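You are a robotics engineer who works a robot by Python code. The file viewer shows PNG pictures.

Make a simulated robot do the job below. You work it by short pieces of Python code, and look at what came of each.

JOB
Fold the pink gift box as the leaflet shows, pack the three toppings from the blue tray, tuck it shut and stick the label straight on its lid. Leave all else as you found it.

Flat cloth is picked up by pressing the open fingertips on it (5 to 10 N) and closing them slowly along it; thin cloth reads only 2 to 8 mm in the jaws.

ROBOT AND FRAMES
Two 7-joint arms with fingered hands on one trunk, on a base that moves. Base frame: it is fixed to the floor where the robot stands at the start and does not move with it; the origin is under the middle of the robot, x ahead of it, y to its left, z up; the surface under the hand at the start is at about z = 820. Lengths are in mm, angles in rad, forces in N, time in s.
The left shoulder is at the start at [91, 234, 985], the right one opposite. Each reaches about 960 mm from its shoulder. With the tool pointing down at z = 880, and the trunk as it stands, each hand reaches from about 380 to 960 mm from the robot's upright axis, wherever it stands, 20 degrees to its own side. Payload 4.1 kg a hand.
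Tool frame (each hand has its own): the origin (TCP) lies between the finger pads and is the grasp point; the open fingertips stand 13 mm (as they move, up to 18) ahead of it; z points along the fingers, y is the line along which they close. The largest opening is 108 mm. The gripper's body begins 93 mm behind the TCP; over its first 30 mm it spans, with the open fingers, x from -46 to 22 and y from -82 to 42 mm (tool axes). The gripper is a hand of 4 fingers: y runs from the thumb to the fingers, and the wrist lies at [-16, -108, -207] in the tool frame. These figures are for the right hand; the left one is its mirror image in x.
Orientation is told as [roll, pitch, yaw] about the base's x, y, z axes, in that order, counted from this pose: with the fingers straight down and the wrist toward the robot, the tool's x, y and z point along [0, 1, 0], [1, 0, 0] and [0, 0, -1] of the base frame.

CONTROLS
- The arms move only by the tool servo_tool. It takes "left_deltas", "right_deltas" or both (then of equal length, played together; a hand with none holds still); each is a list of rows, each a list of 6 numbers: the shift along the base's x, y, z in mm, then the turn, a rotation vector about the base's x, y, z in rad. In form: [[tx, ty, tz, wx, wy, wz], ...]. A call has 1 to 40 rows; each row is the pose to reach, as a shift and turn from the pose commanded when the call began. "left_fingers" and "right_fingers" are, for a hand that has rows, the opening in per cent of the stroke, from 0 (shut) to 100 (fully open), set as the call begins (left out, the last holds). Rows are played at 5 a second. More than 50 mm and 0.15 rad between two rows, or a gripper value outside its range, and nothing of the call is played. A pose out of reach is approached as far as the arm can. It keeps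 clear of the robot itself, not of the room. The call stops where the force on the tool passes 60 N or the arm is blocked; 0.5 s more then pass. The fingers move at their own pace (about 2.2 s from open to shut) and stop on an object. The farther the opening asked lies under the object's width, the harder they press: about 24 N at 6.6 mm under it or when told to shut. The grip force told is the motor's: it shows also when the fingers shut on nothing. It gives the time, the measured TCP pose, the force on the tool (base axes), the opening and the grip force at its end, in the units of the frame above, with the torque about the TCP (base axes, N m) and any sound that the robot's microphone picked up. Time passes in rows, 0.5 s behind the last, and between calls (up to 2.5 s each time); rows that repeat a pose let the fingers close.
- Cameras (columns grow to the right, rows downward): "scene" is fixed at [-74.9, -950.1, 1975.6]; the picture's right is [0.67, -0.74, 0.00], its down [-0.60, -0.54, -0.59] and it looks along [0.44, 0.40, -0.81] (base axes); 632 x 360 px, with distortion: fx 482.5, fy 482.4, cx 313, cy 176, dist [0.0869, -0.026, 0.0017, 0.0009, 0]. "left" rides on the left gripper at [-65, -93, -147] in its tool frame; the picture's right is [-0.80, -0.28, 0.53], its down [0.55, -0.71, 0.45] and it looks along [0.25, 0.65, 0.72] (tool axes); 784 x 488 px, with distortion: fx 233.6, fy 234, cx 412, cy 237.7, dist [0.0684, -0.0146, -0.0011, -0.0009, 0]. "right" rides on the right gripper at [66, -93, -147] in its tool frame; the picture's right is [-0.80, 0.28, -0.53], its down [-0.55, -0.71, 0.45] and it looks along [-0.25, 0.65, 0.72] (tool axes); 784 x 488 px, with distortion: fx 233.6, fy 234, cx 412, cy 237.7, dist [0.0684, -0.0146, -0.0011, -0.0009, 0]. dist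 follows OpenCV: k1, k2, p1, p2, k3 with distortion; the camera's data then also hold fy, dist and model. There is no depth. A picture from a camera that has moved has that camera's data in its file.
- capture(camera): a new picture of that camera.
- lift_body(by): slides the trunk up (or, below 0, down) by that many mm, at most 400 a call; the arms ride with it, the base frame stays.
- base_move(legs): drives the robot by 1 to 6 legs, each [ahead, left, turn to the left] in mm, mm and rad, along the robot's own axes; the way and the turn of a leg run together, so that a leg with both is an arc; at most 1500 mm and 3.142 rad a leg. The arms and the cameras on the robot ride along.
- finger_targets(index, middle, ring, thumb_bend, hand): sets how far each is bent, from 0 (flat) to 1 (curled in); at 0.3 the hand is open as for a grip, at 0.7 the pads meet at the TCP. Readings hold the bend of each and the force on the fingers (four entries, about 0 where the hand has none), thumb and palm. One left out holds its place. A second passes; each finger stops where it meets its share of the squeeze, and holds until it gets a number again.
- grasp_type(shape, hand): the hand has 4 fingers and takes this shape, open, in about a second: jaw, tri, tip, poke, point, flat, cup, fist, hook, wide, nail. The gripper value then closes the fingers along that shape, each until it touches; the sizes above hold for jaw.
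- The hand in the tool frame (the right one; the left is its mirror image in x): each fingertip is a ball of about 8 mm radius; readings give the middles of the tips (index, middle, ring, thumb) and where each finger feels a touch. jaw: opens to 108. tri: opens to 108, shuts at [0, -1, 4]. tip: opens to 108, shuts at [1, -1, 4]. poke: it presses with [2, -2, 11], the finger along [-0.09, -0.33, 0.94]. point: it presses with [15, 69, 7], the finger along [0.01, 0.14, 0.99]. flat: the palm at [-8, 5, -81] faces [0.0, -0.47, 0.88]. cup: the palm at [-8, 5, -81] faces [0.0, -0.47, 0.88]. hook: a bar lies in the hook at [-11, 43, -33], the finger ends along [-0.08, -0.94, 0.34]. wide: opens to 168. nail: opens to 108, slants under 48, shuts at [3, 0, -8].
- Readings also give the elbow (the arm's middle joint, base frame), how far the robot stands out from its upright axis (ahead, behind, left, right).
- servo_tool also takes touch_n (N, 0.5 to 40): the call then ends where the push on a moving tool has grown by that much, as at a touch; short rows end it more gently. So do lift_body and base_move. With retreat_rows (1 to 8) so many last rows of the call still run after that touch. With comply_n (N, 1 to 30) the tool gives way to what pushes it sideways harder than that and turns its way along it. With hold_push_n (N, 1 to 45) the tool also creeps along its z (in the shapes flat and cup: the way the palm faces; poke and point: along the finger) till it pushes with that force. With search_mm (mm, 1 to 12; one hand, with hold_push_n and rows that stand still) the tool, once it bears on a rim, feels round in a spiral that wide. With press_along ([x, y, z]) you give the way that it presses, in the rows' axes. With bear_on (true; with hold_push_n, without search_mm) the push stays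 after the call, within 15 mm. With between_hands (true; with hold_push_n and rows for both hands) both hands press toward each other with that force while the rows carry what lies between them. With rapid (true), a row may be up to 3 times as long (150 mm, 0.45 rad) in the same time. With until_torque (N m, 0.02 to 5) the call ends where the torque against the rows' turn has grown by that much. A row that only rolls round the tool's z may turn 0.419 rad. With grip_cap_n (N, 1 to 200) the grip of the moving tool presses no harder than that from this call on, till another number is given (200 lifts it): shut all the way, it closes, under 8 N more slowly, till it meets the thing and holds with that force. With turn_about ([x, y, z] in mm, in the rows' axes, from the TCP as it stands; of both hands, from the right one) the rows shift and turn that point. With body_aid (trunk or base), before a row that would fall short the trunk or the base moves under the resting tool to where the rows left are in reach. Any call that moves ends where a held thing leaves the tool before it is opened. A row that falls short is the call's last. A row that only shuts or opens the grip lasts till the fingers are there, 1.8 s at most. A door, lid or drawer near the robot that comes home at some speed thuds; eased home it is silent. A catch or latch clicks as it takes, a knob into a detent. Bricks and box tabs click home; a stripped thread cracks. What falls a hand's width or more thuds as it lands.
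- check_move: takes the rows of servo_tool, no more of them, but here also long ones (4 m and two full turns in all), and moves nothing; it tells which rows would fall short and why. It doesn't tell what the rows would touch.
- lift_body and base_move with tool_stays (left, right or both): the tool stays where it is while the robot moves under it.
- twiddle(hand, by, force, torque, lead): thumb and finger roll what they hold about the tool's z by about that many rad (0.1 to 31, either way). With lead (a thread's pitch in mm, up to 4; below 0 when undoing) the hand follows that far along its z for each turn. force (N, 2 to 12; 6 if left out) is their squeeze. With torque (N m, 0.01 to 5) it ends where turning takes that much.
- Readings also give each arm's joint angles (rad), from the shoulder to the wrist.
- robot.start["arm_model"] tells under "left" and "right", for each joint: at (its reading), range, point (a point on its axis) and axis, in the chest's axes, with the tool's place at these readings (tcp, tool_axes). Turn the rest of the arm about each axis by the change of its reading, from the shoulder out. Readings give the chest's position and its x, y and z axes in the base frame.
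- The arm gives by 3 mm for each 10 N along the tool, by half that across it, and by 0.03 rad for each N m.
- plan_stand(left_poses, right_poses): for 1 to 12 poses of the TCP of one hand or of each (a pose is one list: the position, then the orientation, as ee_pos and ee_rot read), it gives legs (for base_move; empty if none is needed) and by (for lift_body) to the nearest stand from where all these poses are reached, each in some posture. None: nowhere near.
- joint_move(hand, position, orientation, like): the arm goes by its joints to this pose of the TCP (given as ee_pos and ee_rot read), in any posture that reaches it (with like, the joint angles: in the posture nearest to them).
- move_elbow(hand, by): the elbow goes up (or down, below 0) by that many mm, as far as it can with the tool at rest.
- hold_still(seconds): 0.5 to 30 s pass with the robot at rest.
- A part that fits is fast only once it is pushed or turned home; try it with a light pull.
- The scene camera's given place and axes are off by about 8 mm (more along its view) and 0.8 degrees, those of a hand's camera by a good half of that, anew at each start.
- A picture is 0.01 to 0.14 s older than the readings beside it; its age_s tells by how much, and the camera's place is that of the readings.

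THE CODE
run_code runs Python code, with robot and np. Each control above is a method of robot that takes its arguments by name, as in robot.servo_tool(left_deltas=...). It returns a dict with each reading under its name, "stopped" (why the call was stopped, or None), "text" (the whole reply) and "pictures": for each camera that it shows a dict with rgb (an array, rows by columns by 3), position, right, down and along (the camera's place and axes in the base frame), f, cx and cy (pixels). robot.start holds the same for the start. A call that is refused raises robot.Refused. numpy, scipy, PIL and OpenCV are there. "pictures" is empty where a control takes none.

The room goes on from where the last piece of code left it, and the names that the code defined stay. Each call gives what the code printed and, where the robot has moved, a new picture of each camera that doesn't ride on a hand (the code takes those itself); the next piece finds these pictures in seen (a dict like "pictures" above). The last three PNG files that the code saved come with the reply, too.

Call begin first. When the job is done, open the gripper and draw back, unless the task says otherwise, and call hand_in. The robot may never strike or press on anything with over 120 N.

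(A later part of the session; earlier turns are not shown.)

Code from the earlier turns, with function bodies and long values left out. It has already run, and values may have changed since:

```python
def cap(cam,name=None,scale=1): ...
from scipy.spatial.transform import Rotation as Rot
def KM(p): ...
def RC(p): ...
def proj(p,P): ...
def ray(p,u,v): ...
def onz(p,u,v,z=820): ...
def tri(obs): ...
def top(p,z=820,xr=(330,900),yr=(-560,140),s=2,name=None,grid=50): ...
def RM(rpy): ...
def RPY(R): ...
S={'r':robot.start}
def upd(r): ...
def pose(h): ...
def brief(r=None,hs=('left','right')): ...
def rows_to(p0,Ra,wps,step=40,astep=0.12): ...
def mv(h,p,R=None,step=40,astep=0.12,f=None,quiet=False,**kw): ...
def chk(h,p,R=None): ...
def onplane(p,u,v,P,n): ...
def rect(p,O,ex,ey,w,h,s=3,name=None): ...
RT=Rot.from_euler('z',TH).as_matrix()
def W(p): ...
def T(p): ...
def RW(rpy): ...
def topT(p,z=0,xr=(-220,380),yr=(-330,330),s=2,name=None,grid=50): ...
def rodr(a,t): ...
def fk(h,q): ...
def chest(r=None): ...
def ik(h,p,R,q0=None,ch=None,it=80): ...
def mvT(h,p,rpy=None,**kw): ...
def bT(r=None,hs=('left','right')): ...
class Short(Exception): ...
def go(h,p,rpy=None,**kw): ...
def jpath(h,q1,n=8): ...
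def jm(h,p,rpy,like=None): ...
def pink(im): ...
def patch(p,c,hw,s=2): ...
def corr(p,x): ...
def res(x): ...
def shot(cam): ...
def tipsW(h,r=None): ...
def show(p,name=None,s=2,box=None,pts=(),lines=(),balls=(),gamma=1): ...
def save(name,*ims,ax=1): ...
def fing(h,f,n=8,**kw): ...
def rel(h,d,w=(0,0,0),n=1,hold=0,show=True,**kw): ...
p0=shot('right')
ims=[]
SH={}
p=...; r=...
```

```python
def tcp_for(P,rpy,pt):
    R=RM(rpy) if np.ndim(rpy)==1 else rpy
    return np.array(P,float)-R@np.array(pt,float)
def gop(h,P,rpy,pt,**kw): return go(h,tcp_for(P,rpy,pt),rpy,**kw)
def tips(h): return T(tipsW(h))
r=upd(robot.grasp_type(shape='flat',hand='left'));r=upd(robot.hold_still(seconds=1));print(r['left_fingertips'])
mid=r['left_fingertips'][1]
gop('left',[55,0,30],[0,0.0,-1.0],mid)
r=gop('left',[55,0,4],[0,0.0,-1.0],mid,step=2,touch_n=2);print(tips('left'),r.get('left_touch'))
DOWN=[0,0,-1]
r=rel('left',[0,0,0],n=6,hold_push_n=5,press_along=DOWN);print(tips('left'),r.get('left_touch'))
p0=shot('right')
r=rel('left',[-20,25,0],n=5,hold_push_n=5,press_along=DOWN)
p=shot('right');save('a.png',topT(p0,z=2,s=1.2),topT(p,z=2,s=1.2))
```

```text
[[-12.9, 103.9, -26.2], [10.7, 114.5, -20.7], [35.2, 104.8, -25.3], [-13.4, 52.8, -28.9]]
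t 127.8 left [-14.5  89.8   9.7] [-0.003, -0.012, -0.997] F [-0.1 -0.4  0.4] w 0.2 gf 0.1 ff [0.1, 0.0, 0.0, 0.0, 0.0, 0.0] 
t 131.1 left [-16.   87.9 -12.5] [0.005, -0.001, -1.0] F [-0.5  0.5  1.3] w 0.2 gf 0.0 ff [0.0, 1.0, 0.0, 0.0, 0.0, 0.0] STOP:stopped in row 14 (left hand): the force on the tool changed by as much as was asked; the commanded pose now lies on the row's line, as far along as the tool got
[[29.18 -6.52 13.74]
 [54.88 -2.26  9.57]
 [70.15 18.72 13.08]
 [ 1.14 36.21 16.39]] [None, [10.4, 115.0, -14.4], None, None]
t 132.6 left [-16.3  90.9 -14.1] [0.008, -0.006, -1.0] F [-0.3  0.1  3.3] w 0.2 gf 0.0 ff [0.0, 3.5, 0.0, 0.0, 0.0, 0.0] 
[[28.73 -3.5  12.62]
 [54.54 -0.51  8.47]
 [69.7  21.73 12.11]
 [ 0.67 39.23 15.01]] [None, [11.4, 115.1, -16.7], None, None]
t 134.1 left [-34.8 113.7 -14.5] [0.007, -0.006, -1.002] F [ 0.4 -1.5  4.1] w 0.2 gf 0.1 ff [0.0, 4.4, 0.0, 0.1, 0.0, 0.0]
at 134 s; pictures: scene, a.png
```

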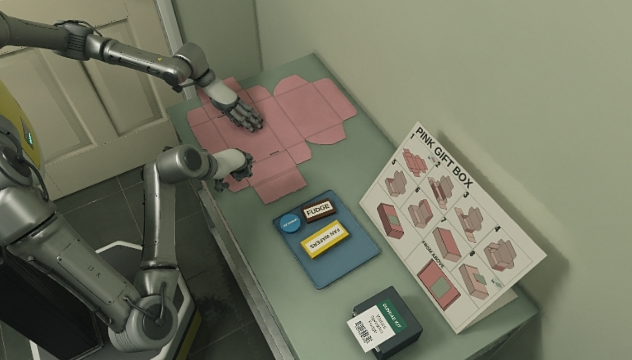

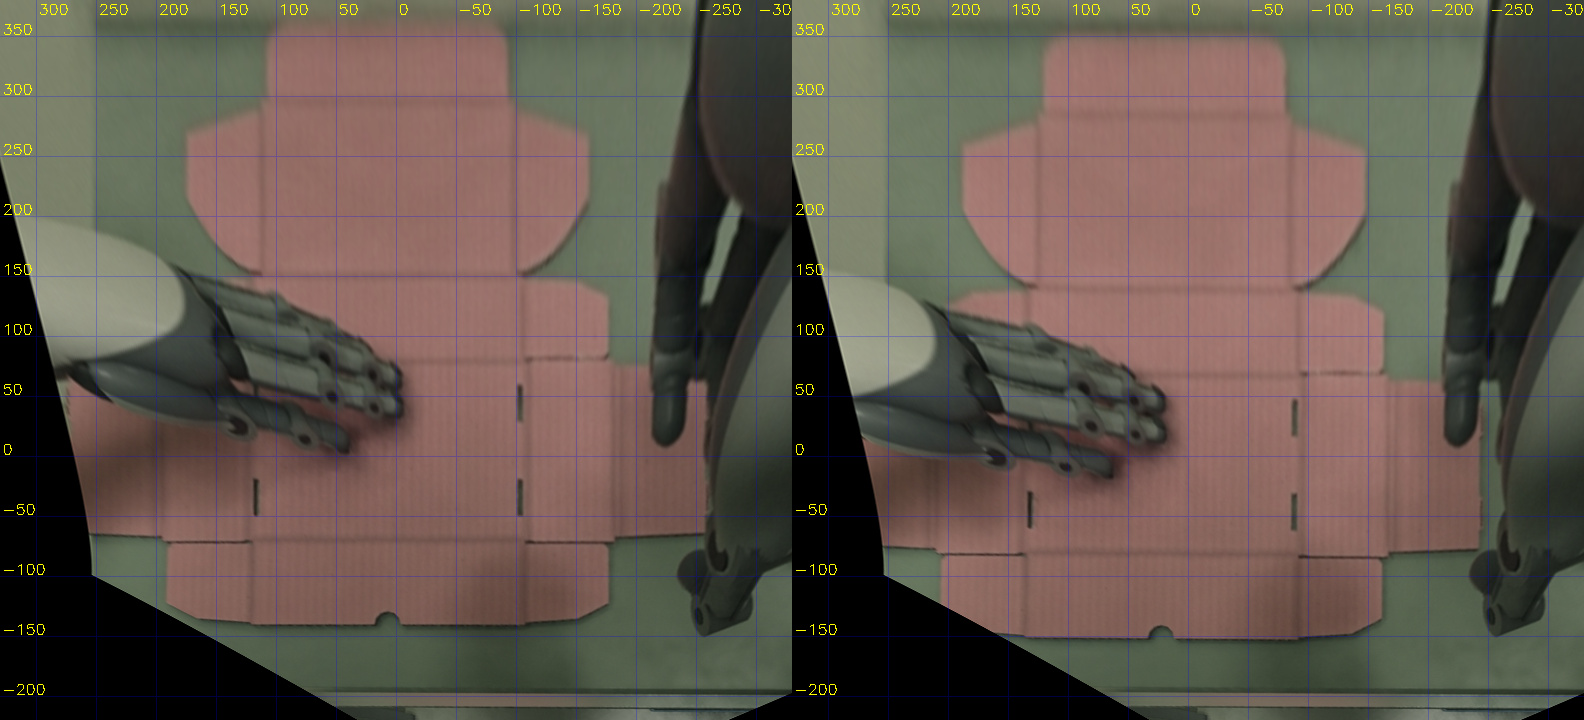

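```python
r=rel('left',[-55,75,0],n=12,hold_push_n=5,press_along=DOWN);print(tips('left')[1],r.get('left_touch'))
p=shot('right');save('a.png',topT(p,z=2,s=2,yr=(-250,430),xr=(-270,330)))
```

```text
t 136.9 left [-90.6 188.2 -14.4] [0.008, -0.011, -1.003] F [ 0.5 -1.5  5.1] w 0.2 gf 0.1 ff [0.0, 4.8, 0.0, 0.0, 0.0, 0.0] 
[-18.48  97.26   7.47] [None, [12.8, 114.7, -16.3], None, None]
at 137 s; pictures: scene, a.png
```

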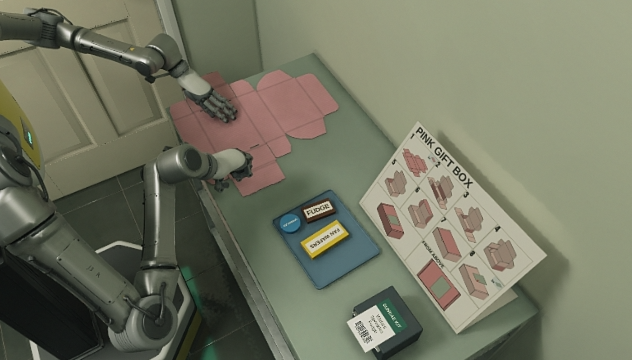

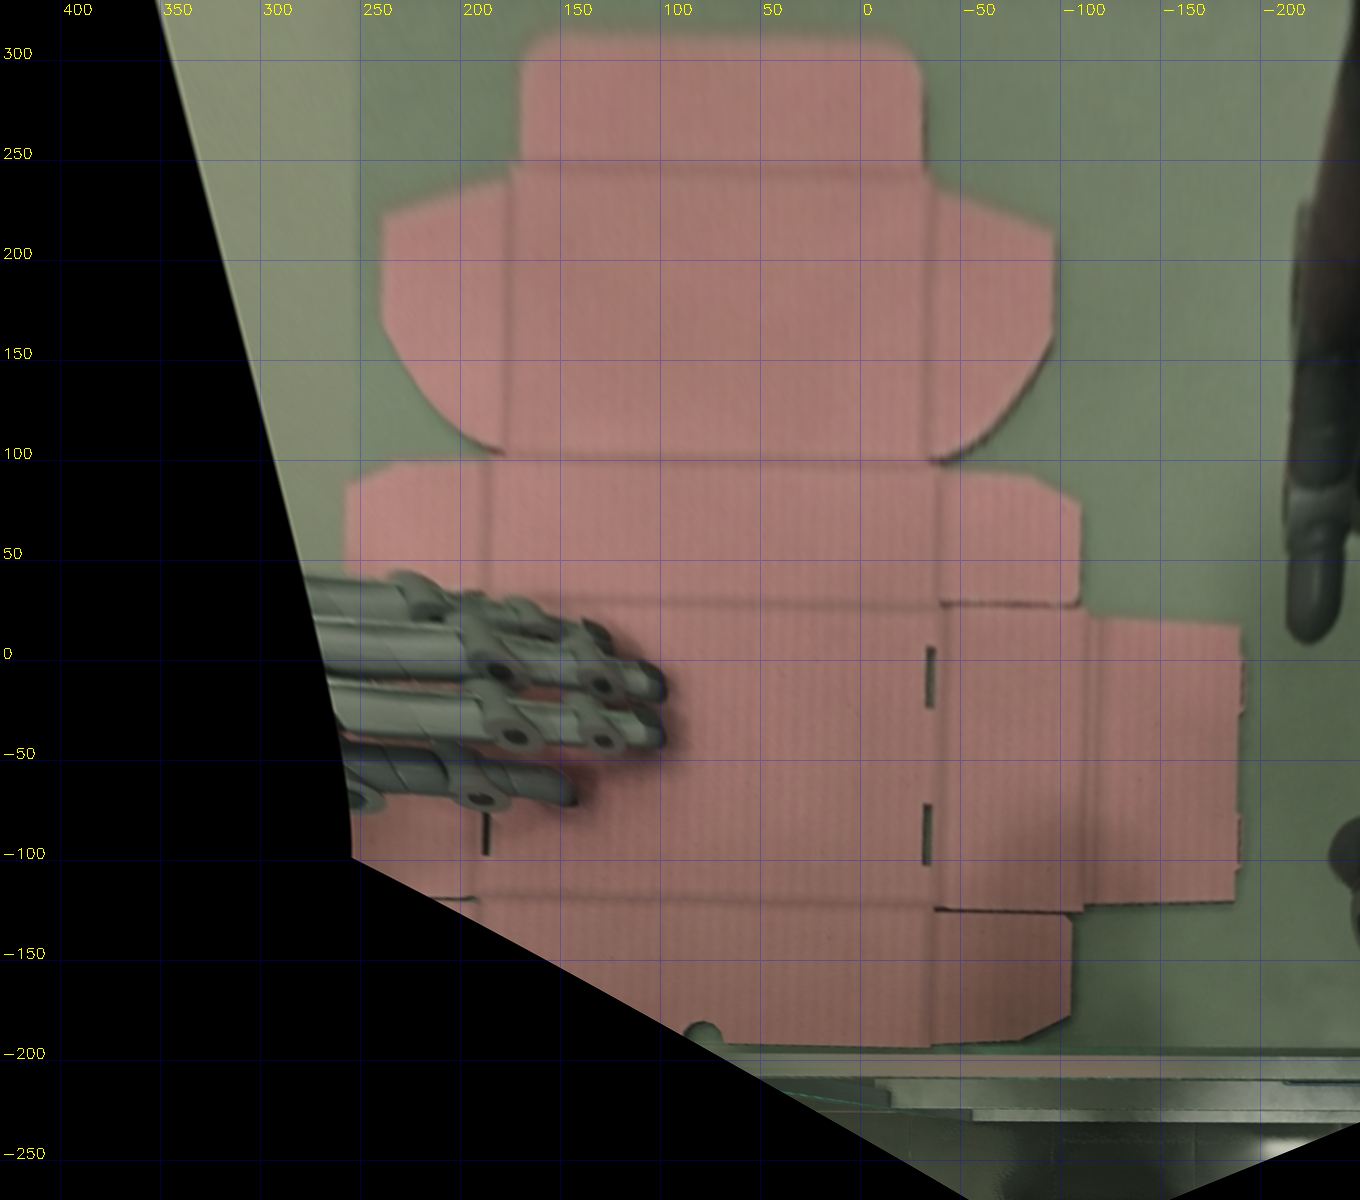

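```python
r=rel('left',[-55,82,0],n=12,hold_push_n=5,press_along=DOWN);print(tips('left')[1],r.get('left_touch'))
rel('left',[0,0,50],n=3)
go('left',[-100,330,130],[0,0,-0.8])
go('right',[-60,-60,200],[0,0.1,0.3],f=100)
p=shot('right');save('a.png',topT(p,z=2,s=2,yr=(-250,430),xr=(-270,330)));show(shot('left'),'b.png');
```

```text
t 139.7 left [-145.4  270.2  -14.4] [0.008, -0.012, -1.003] F [ 0.8 -2.6  5. ] w 0.2 gf 0.1 ff [0.0, 5.2, 0.0, 0.0, 0.1, 0.0] 
[-73.3  179.24   7.58] [None, [11.5, 115.0, -15.7], None, None]
t 141.3 left [-146.5  271.9   34.9] [0.007, 0.007, -1.002] F [ 0.5  0.1 -0.2] w 0.2 gf 0.0 ff [0.1, 0.0, 0.1, 0.0, 0.1, 0.1] 
t 142.5 left [-98.6 331.2 128. ] [-0.008, 0.002, -0.801] F [-0.7 -0.1 -0.2] w 0.2 gf 0.1 ff [0.0, 0.1, 0.0, 0.0, 0.0, 0.1] 
t 144.0 right [-61.7 -60.6 200. ] [-0.001, 0.105, 0.3] F [ 0.1  0.1 -0.3] w 104.4 gf 0.0 ff [0.1, 0.1, 0.0, 0.0, 0.0, 0.0]
at 144 s; pictures: scene, a.png, b.png
```

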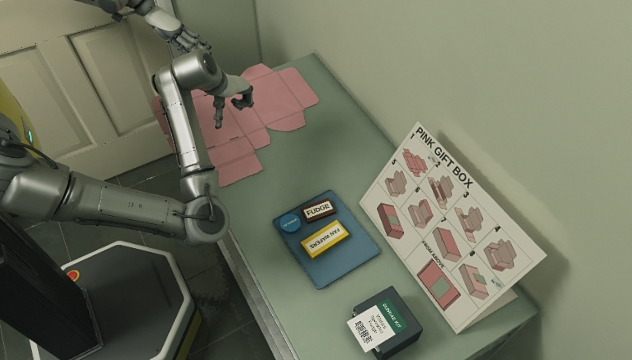

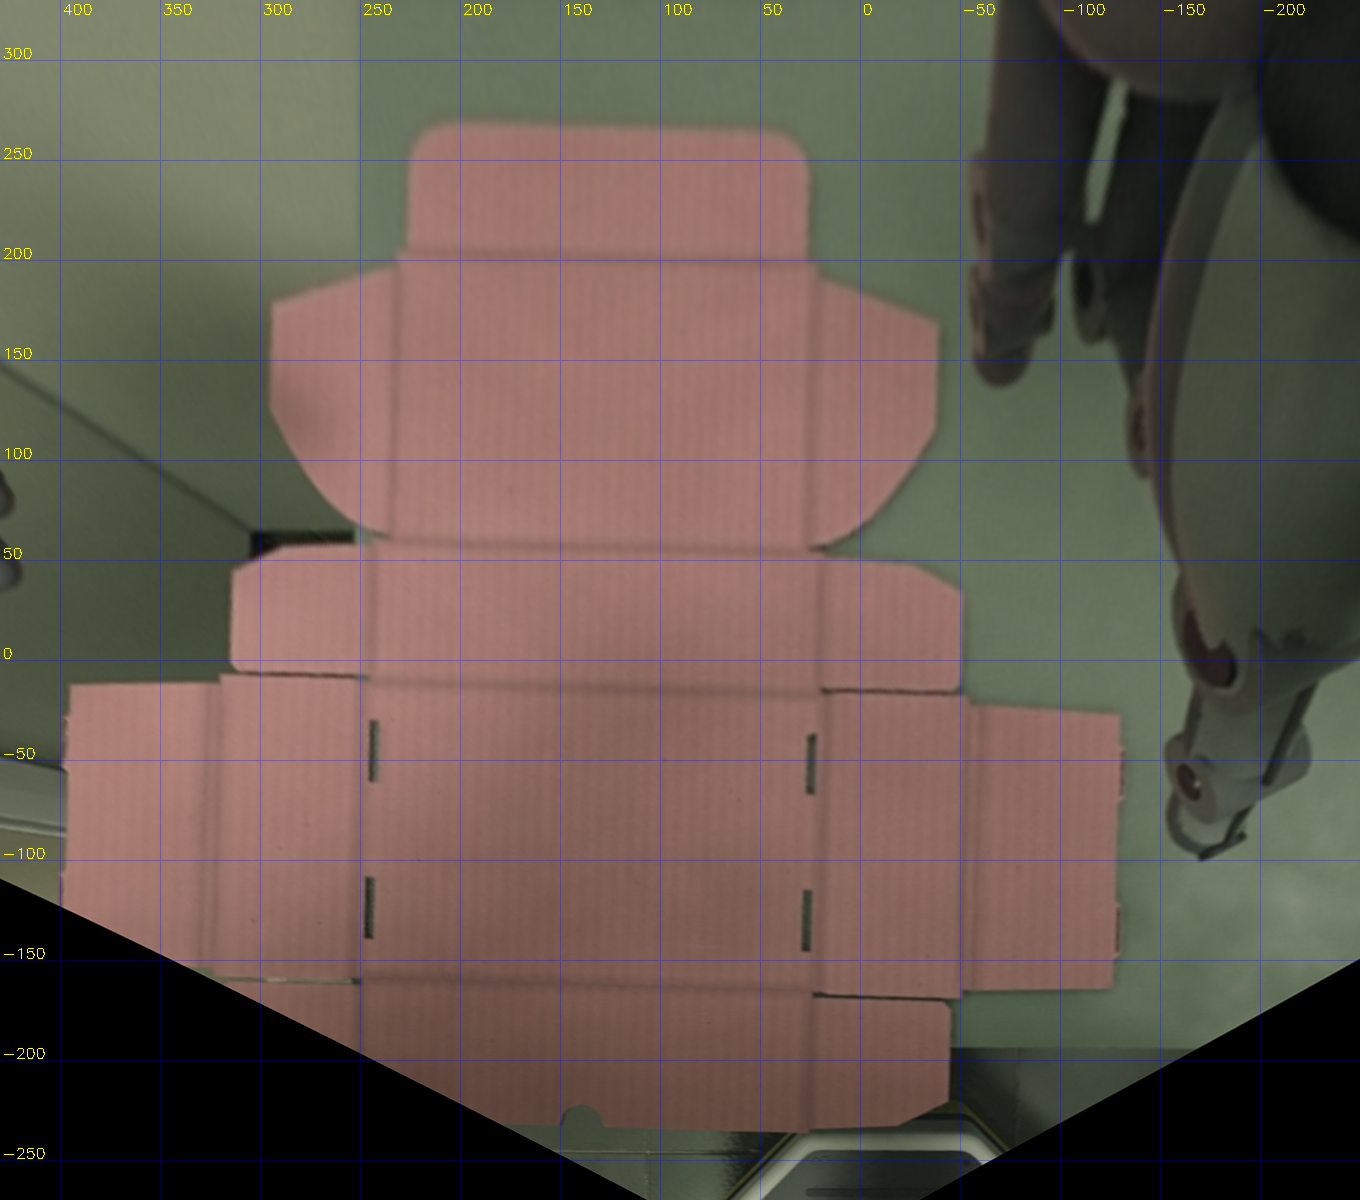

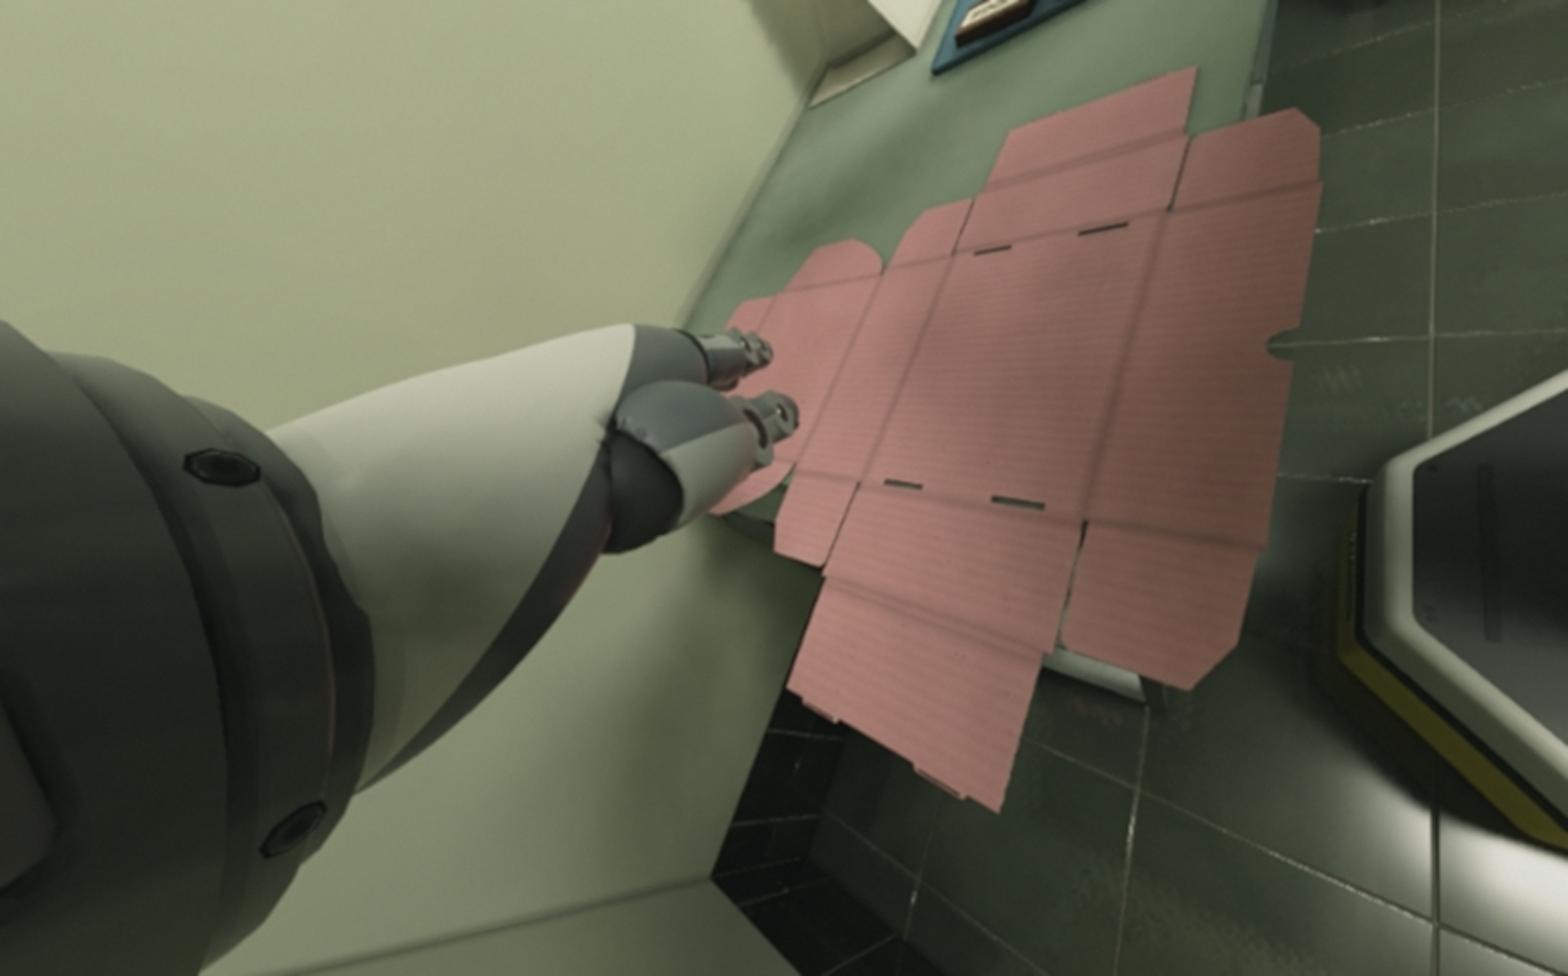

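```python
def mir(P,sa=1,sb=1): return [(a*sa,b*sb) for a,b in P]
EAR=[(77,112),(77,178),(81,181.5),(129,181.5),(141,157),(144,112)]
DUST=[(147,104),(150,118),(165,138),(185,153),(208,166),(261,166),(283,104)]
PAN={'base':(None,None,None,[(-74,-115),(-74,115),(74,115),(74,-115)]),
 'F':('base',(-74,0),(-1,0),[(-74,-112),(-145.5,-112),(-145.5,112),(-74,112)]),
 'B':('base',(74,0),(1,0),[(74,-112),(144.5,-112),(144.5,112),(74,112)]),
 'lid':('B',(144.5,0),(1,0),[(144.5,-104),(288.5,-104),(288.5,104),(144.5,104)]),
 'tuck':('lid',(288.5,0),(1,0),[(288.5,-100),(338,-100),(349,-94),(354,-82),(354,82),(349,94),(338,100),(288.5,100)])}
for n,s in(('L',1),('R',-1)):
    PAN['eF'+n]=('F',(0,112*s),(0,s),mir(EAR,-1,s));PAN['eB'+n]=('B',(0,112*s),(0,s),mir(EAR,1,s))
    PAN['d'+n]=('lid',(0,104*s),(0,s),mir(DUST,1,s))
    PAN['o'+n]=('base',(0,115*s),(0,s),mir([(-75,115),(-75,186),(75,186),(75,115)],1,s))
    PAN['s'+n]=('o'+n,(0,186*s),(0,s),mir([(-72,186),(-72,192),(72,192),(72,186)],1,s))
    PAN['i'+n]=('s'+n,(0,192*s),(0,s),mir([(-71,192),(-68,261),(68,261),(71,192)],1,s))
BX=dict(x=-88.,y=135.,yaw=-0.028,**{k:0. for k in PAN if k!='base'})
def xf(n,B=None):
    B=B or BX
    if n=='base': return Rot.from_euler('z',B['yaw']).as_matrix(),np.array([B['x'],B['y'],1.5])
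    par,h,d,_=PAN[n];R,t=xf(par,B);h=np.array([*h,0.]);ax=np.cross([*d,0.],[0,0,1.])
    Ri=rodr(ax,np.radians(B[n]));return R@Ri,R@(h-Ri@h)+t
def bp(n,a,b,off=0,B=None,**kw):
    B=dict(B or BX,**kw);R,t=xf(n,B);return R@np.array([a,b,off],float)+t
def outl(names=None,B=None):
    L=[]
    for n in names or PAN:
        R,t=xf(n,B);P=np.array([[a,b,0] for a,b in PAN[n][3]]);P=np.vstack([P,P[:1]]);L.append(W(P@R.T+t))
    return L
def prow(h,wps,pt=(0,0,0),step=12,astep=0.08,hold=1):
    p0,Ra=pose(h);pt=np.array(pt,float);pp=p0+Ra@pt;RR=Ra;rows=[]
    for P,rpy in wps:
        P=W(P);R=RR if rpy is None else (RW(rpy) if np.ndim(rpy)==1 else RT@rpy)
        rv=Rot.from_matrix(R@RR.T).as_rotvec()
        n=max(1,int(np.ceil(max(np.linalg.norm(P-pp)/step,np.linalg.norm(rv)/astep))))
        for i in range(1,n+1):
            Ri=Rot.from_rotvec(rv*i/n).as_matrix()@RR
            rows.append(np.r_[pp+(P-pp)*i/n-Ri@pt-p0,Rot.from_matrix(Ri@Ra.T).as_rotvec()].tolist())
        pp,RR=P,R
    return rows+[rows[-1]]*hold
def rebase(rows,k):
    b=np.array(rows[k-1]);Rb=Rot.from_rotvec(b[3:])
    return [np.r_[np.array(r[:3])-b[:3],(Rot.from_rotvec(r[3:])*Rb.inv()).as_rotvec()].tolist() for r in rows[k:]]
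def path(h,wps,pt=(0,0,0),step=12,astep=0.08,hold=1,show=True,check=True,**kw):
    rows=prow(h,wps,pt,step,astep,hold)
    if check:
        k=int(np.ceil(len(rows)/39));t=robot.check_move(**{h+'_deltas':rows[k-1::k]+([rows[-1]] if k>1 else [])})['text']
        if 'every row is in reach' not in t: raise Short(t)
    if 'f' in kw: kw[h+'_fingers']=kw.pop('f')
    while rows:
        r=upd(robot.servo_tool(**{h+'_deltas':rows[:40]},**kw))
        if r['stopped'] or 'out of reach' in r['text']:break
        rows=rebase(rows,40) if len(rows)>40 else []
    if show:bT(r,(h,))
    if 'out of reach' in r['text'] or (r['stopped'] and 'touch_n' not in kw): raise Short(str(r['stopped']))
    return r
def pchk(h,wps,pt=(0,0,0)):
    rows=prow(h,wps,pt,45,0.15,0);k=int(np.ceil(len(rows)/39));print(robot.check_move(**{h+'_deltas':rows[k-1::k]+[rows[-1]]})['text'][:700])
def shape(h,s):
    upd(robot.grasp_type(shape=s,hand=h));r=upd(robot.hold_still(seconds=0.8));return np.array(r[h+'_fingertips'])
ptR=shape('right','point')[0];print(ptR)
def Fw(th,rho=55,b=-35): return (bp('F',-74-rho,b,-9.5,F=th),[0,np.interp(th,[15,60,100],[-0.9,-0.55,-0.3]),0.6])
app=[([-280,40,90],[0,-0.6,0.6]),([-270,70,-30],[0,-0.9,0.6]),(Fw(0)[0]+[0,0,-20],[0,-0.9,0.6])]
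pchk('right',app+[Fw(t) for t in range(0,136,15)],ptR)
show(shot('left'),'b.png',lines=outl());
```

```text
[14.  63.5  2.8]
every row is in reach
right fingertips at the last pose, as now bent (base frame): [[438.0, -20.0, 868.0], [362.0, -68.0, 904.0], [362.0, -86.0, 913.0], [403.0, -34.0, 889.0]]
at 146 s; pictures: scene, b.png
```

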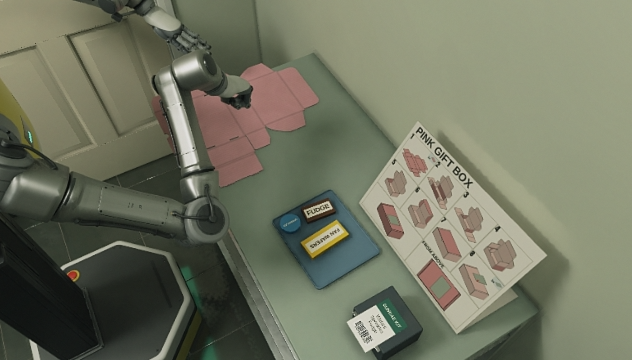

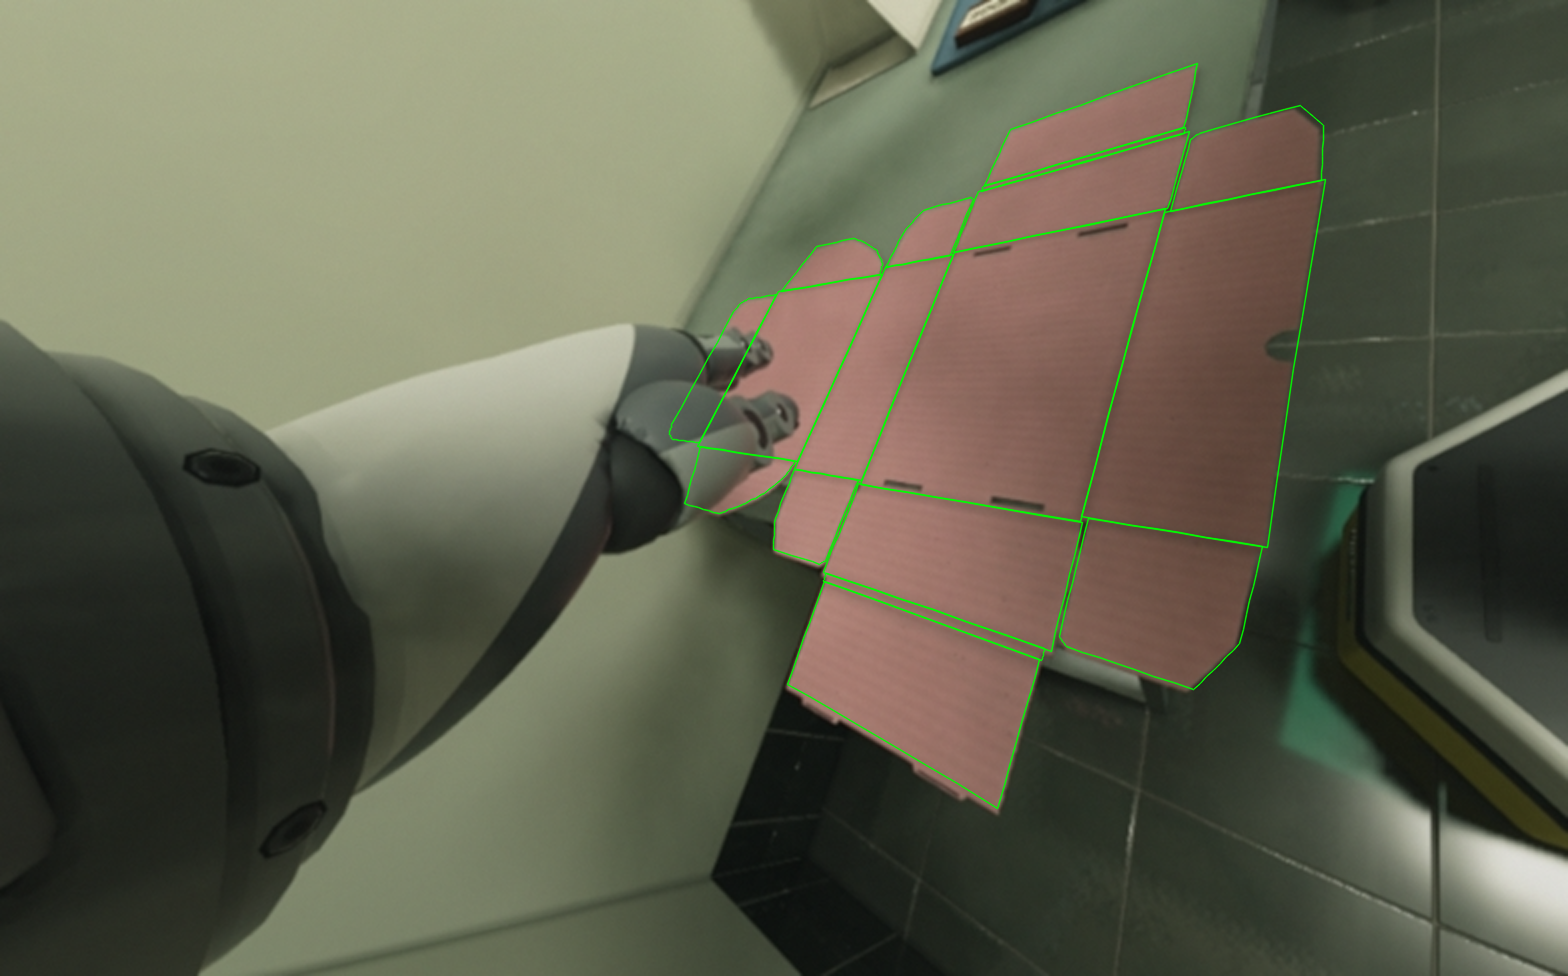

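```python
path('right',app,ptR,step=30,astep=0.12)
print(tips('right'),T(S['r']['right_elbow']))
shape('left','jaw');fing('left',100,4)
def hold(h,a,b,yaw,n=12,pit=-0.03,z0=40,pre=True):
    P=bp('base',a,b);rpy=[0,pit,yaw+BX['yaw']]
    if pre: path(h,[([P[0],P[1],z0],rpy)],step=30,astep=0.12,show=False)
    path(h,[([P[0],P[1],19],rpy)],step=12,show=False)
    path(h,[([P[0],P[1],6],rpy)],step=2,touch_n=2,show=False,hold=0)
    return rel(h,[0,0,0],n=8,hold_push_n=n,bear_on=True,press_along=DOWN)
hold('left',15,15,-1.5);print(tips('left'),T(S['r']['left_elbow']))
show(shot('left'),'b.png',lines=outl());show(shot('right'),'a.png',lines=outl());
```

```text
t 151.6 right [-245.7   67.3  -74.5] [0.004, -0.903, 0.596] F [ 0.3 -0.1 -0.1] w 0.0 gf 0.0 ff [0.0, 0.0, 0.0, 0.0, 0.0, 0.0] 
[[-219.2   102.13  -26.34]
 [-283.25   28.05  -42.93]
 [-279.26   10.79  -40.31]
 [-253.08   75.37  -30.08]] [-511.62 -364.44  112.  ]
t 160.8 left [-73.7 148.8  12.9] [0.012, -0.045, -1.529] F [-1.2  2.7 11.9] w 107.1 gf 0.0 ff [0.1, 9.9, 0.0, 0.0, 1.7, 0.1] 
[[-80.    86.03  11.1 ]
 [-60.47  88.08  11.68]
 [-42.61  88.21  15.83]
 [-68.92 214.51  10.54]] [-339.44  460.94  271.5 ]
at 161 s; pictures: scene, b.png, a.png
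```

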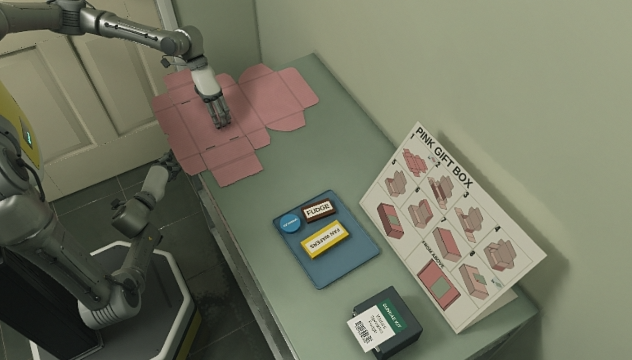

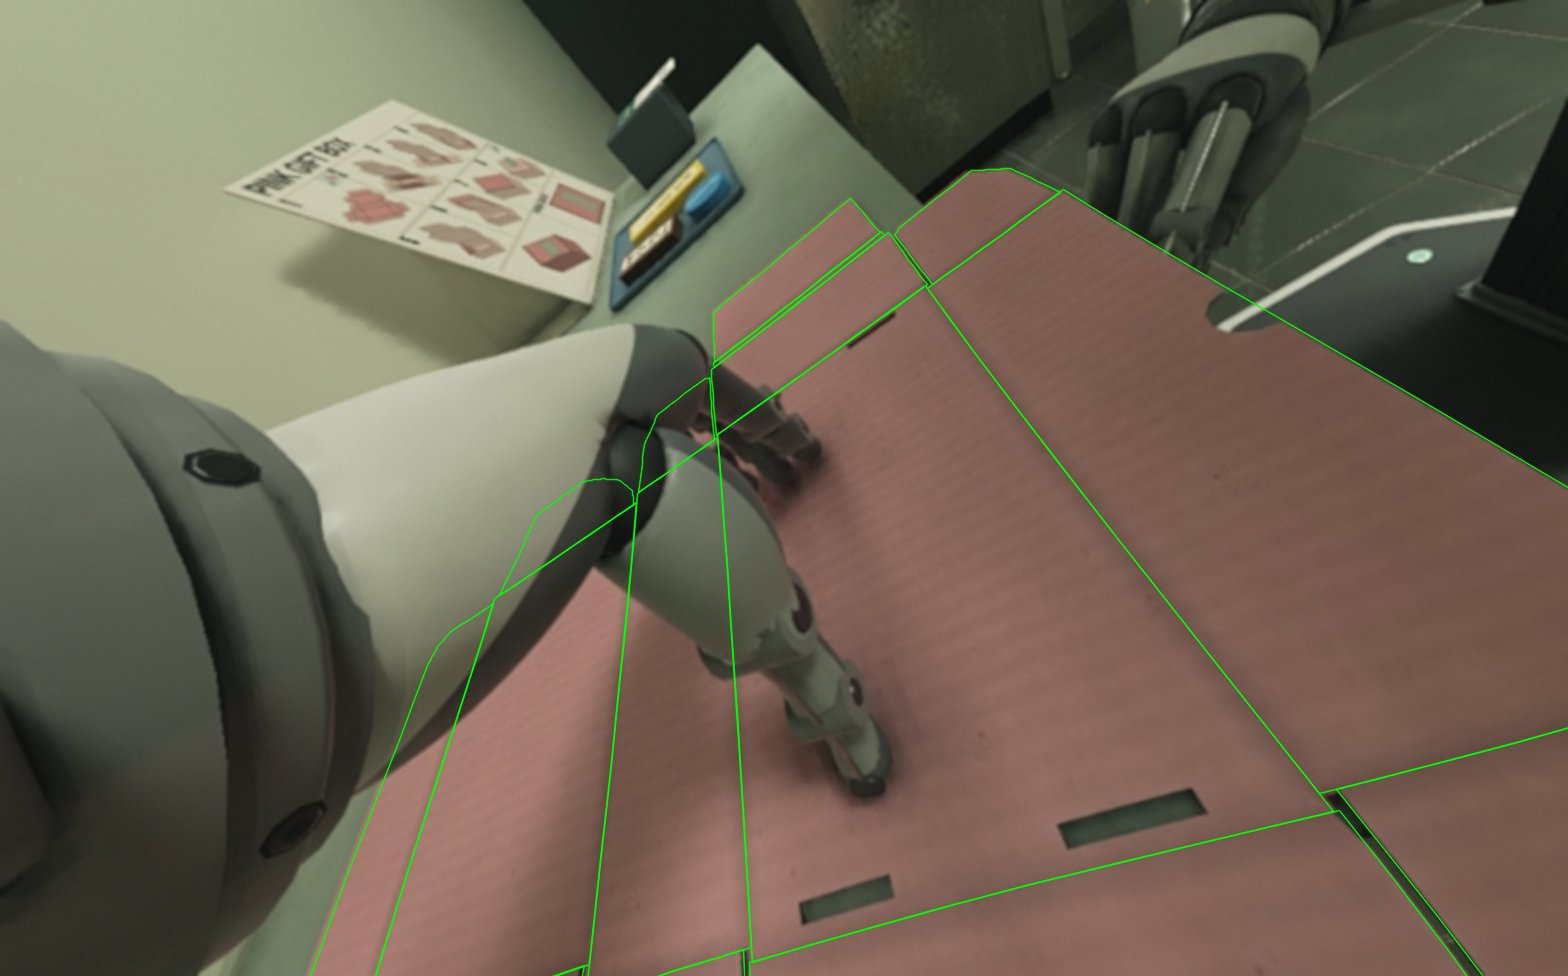

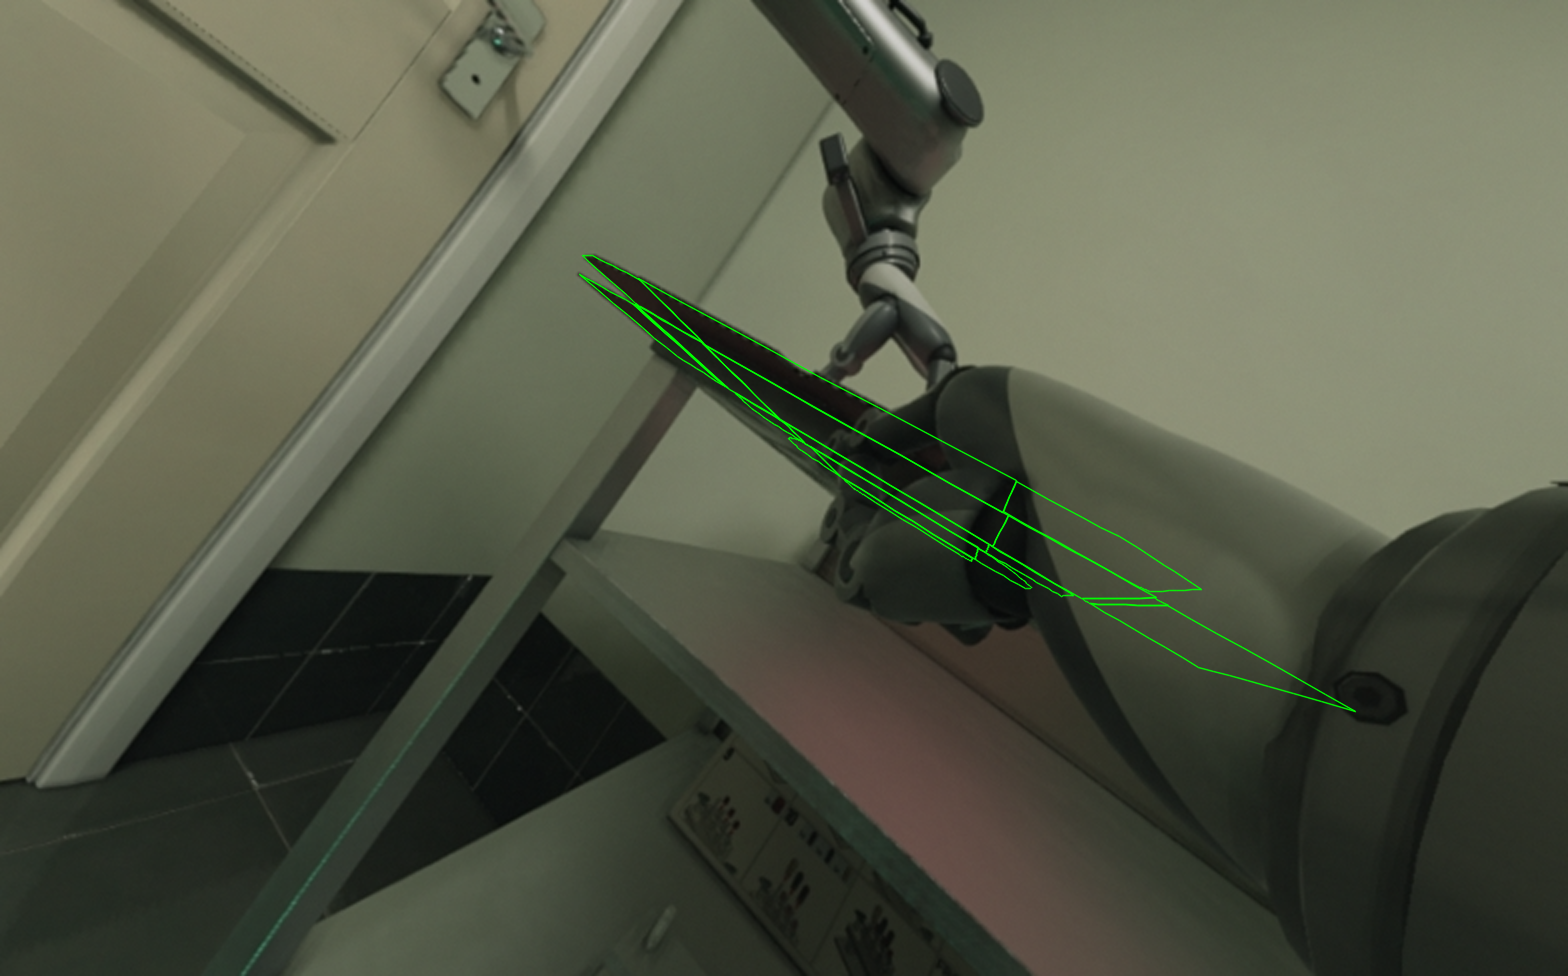

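```python
for t in (0,10,20,30,45):
    r=path('right',[Fw(t)],ptR,step=6,show=False,hold=2,check=False);print(t,tips('right')[0],r['right_finger forces'],(np.array(r['right_contact_force'])@RT).round(1),r.get('right_touch'),r['left_finger forces'])
BX['F']=45
a=show(shot('left'),s=1.3,lines=outl());b=show(shot('right'),s=1.3,lines=outl());save('a.png',a,b)
```

```text
0 [-218.55  102.05   -4.17] [3.0, 0.0, 0.0, 0.0, 0.0, 0.0] [-0.8 -1.3 -4.3] [[12.3, 72.7, -29.1], None, None, None] [0.1, 11.2, 0.0, 0.0, 2.0, 0.0]
10 [-219.27  105.61    5.89] [2.6, 0.0, 0.1, 0.0, 0.0, 0.0] [-0.6 -0.8 -3.7] [[11.7, 70.4, -23.4], None, None, None] [0.0, 9.7, 0.1, 0.0, 1.5, 0.0]
20 [-218.35  104.12   18.05] [3.4, 0.0, 0.0, 0.0, 0.1, 0.0] [-0.2 -0.6 -3.3] [[13.2, 70.7, -22.9], None, None, None] [0.1, 9.6, 0.1, 0.1, 2.6, 0.0]
30 [-214.92  105.22   26.17] [4.0, 0.1, 0.0, 0.0, 0.0, 0.0] [-3.  -1.3 -3.2] [[12.7, 71.5, -24.0], None, None, None] [0.0, 9.8, 0.0, 0.0, 3.1, 0.0]
45 [-209.54  106.62   38.31] [3.7, 0.0, 0.0, 0.1, 0.0, 0.0] [-2.  -1.1 -3.4] [[11.0, 70.6, -24.6], None, None, None] [0.2, 8.7, 0.1, 0.0, 3.2, 0.1]
at 167 s; pictures: scene
```

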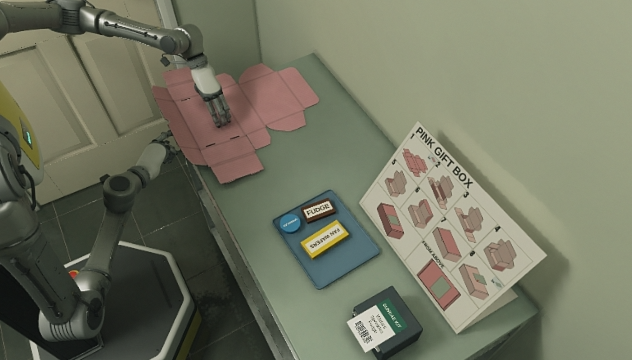

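```python
show(shot('left'),'a.png',s=1.6,lines=outl());
for t in (60,75,90):
    r=path('right',[Fw(t)],ptR,step=6,show=False,hold=2,check=False);print(t,tips('right')[0],r['right_finger forces'],(np.array(r['right_contact_force'])@RT).round(1),r.get('right_touch'),r['left_finger forces'])
BX['F']=90
show(shot('left'),'b.png',s=1.6,lines=outl());show(shot('right'),'c.png',s=1.6,lines=outl());
```

```text
60 [-199.68  102.91   48.51] [4.5, 0.1, 0.1, 0.0, 0.0, 0.0] [-4.   0.8 -3.4] [[12.0, 76.3, -4.2], None, None, None] [0.5, 8.1, 0.0, 0.0, 3.4, 0.0]
75 [-182.91  105.02   57.21] [4.8, 0.0, 0.1, 0.0, 0.0, 0.0] [-4.6 -1.2 -3. ] [[10.6, 74.3, 1.7], None, None, None] [0.0, 9.6, 0.1, 0.1, 2.1, 0.0]
90 [-169.11  106.75   60.62] [4.2, 0.0, 0.0, 0.0, 0.0, 0.0] [-3.7 -0.  -1.6] [[12.1, 77.0, 3.7], None, None, None] [0.0, 8.5, 0.0, 0.1, 0.8, 0.0]
at 172 s; pictures: scene, a.png, b.png, c.png
```

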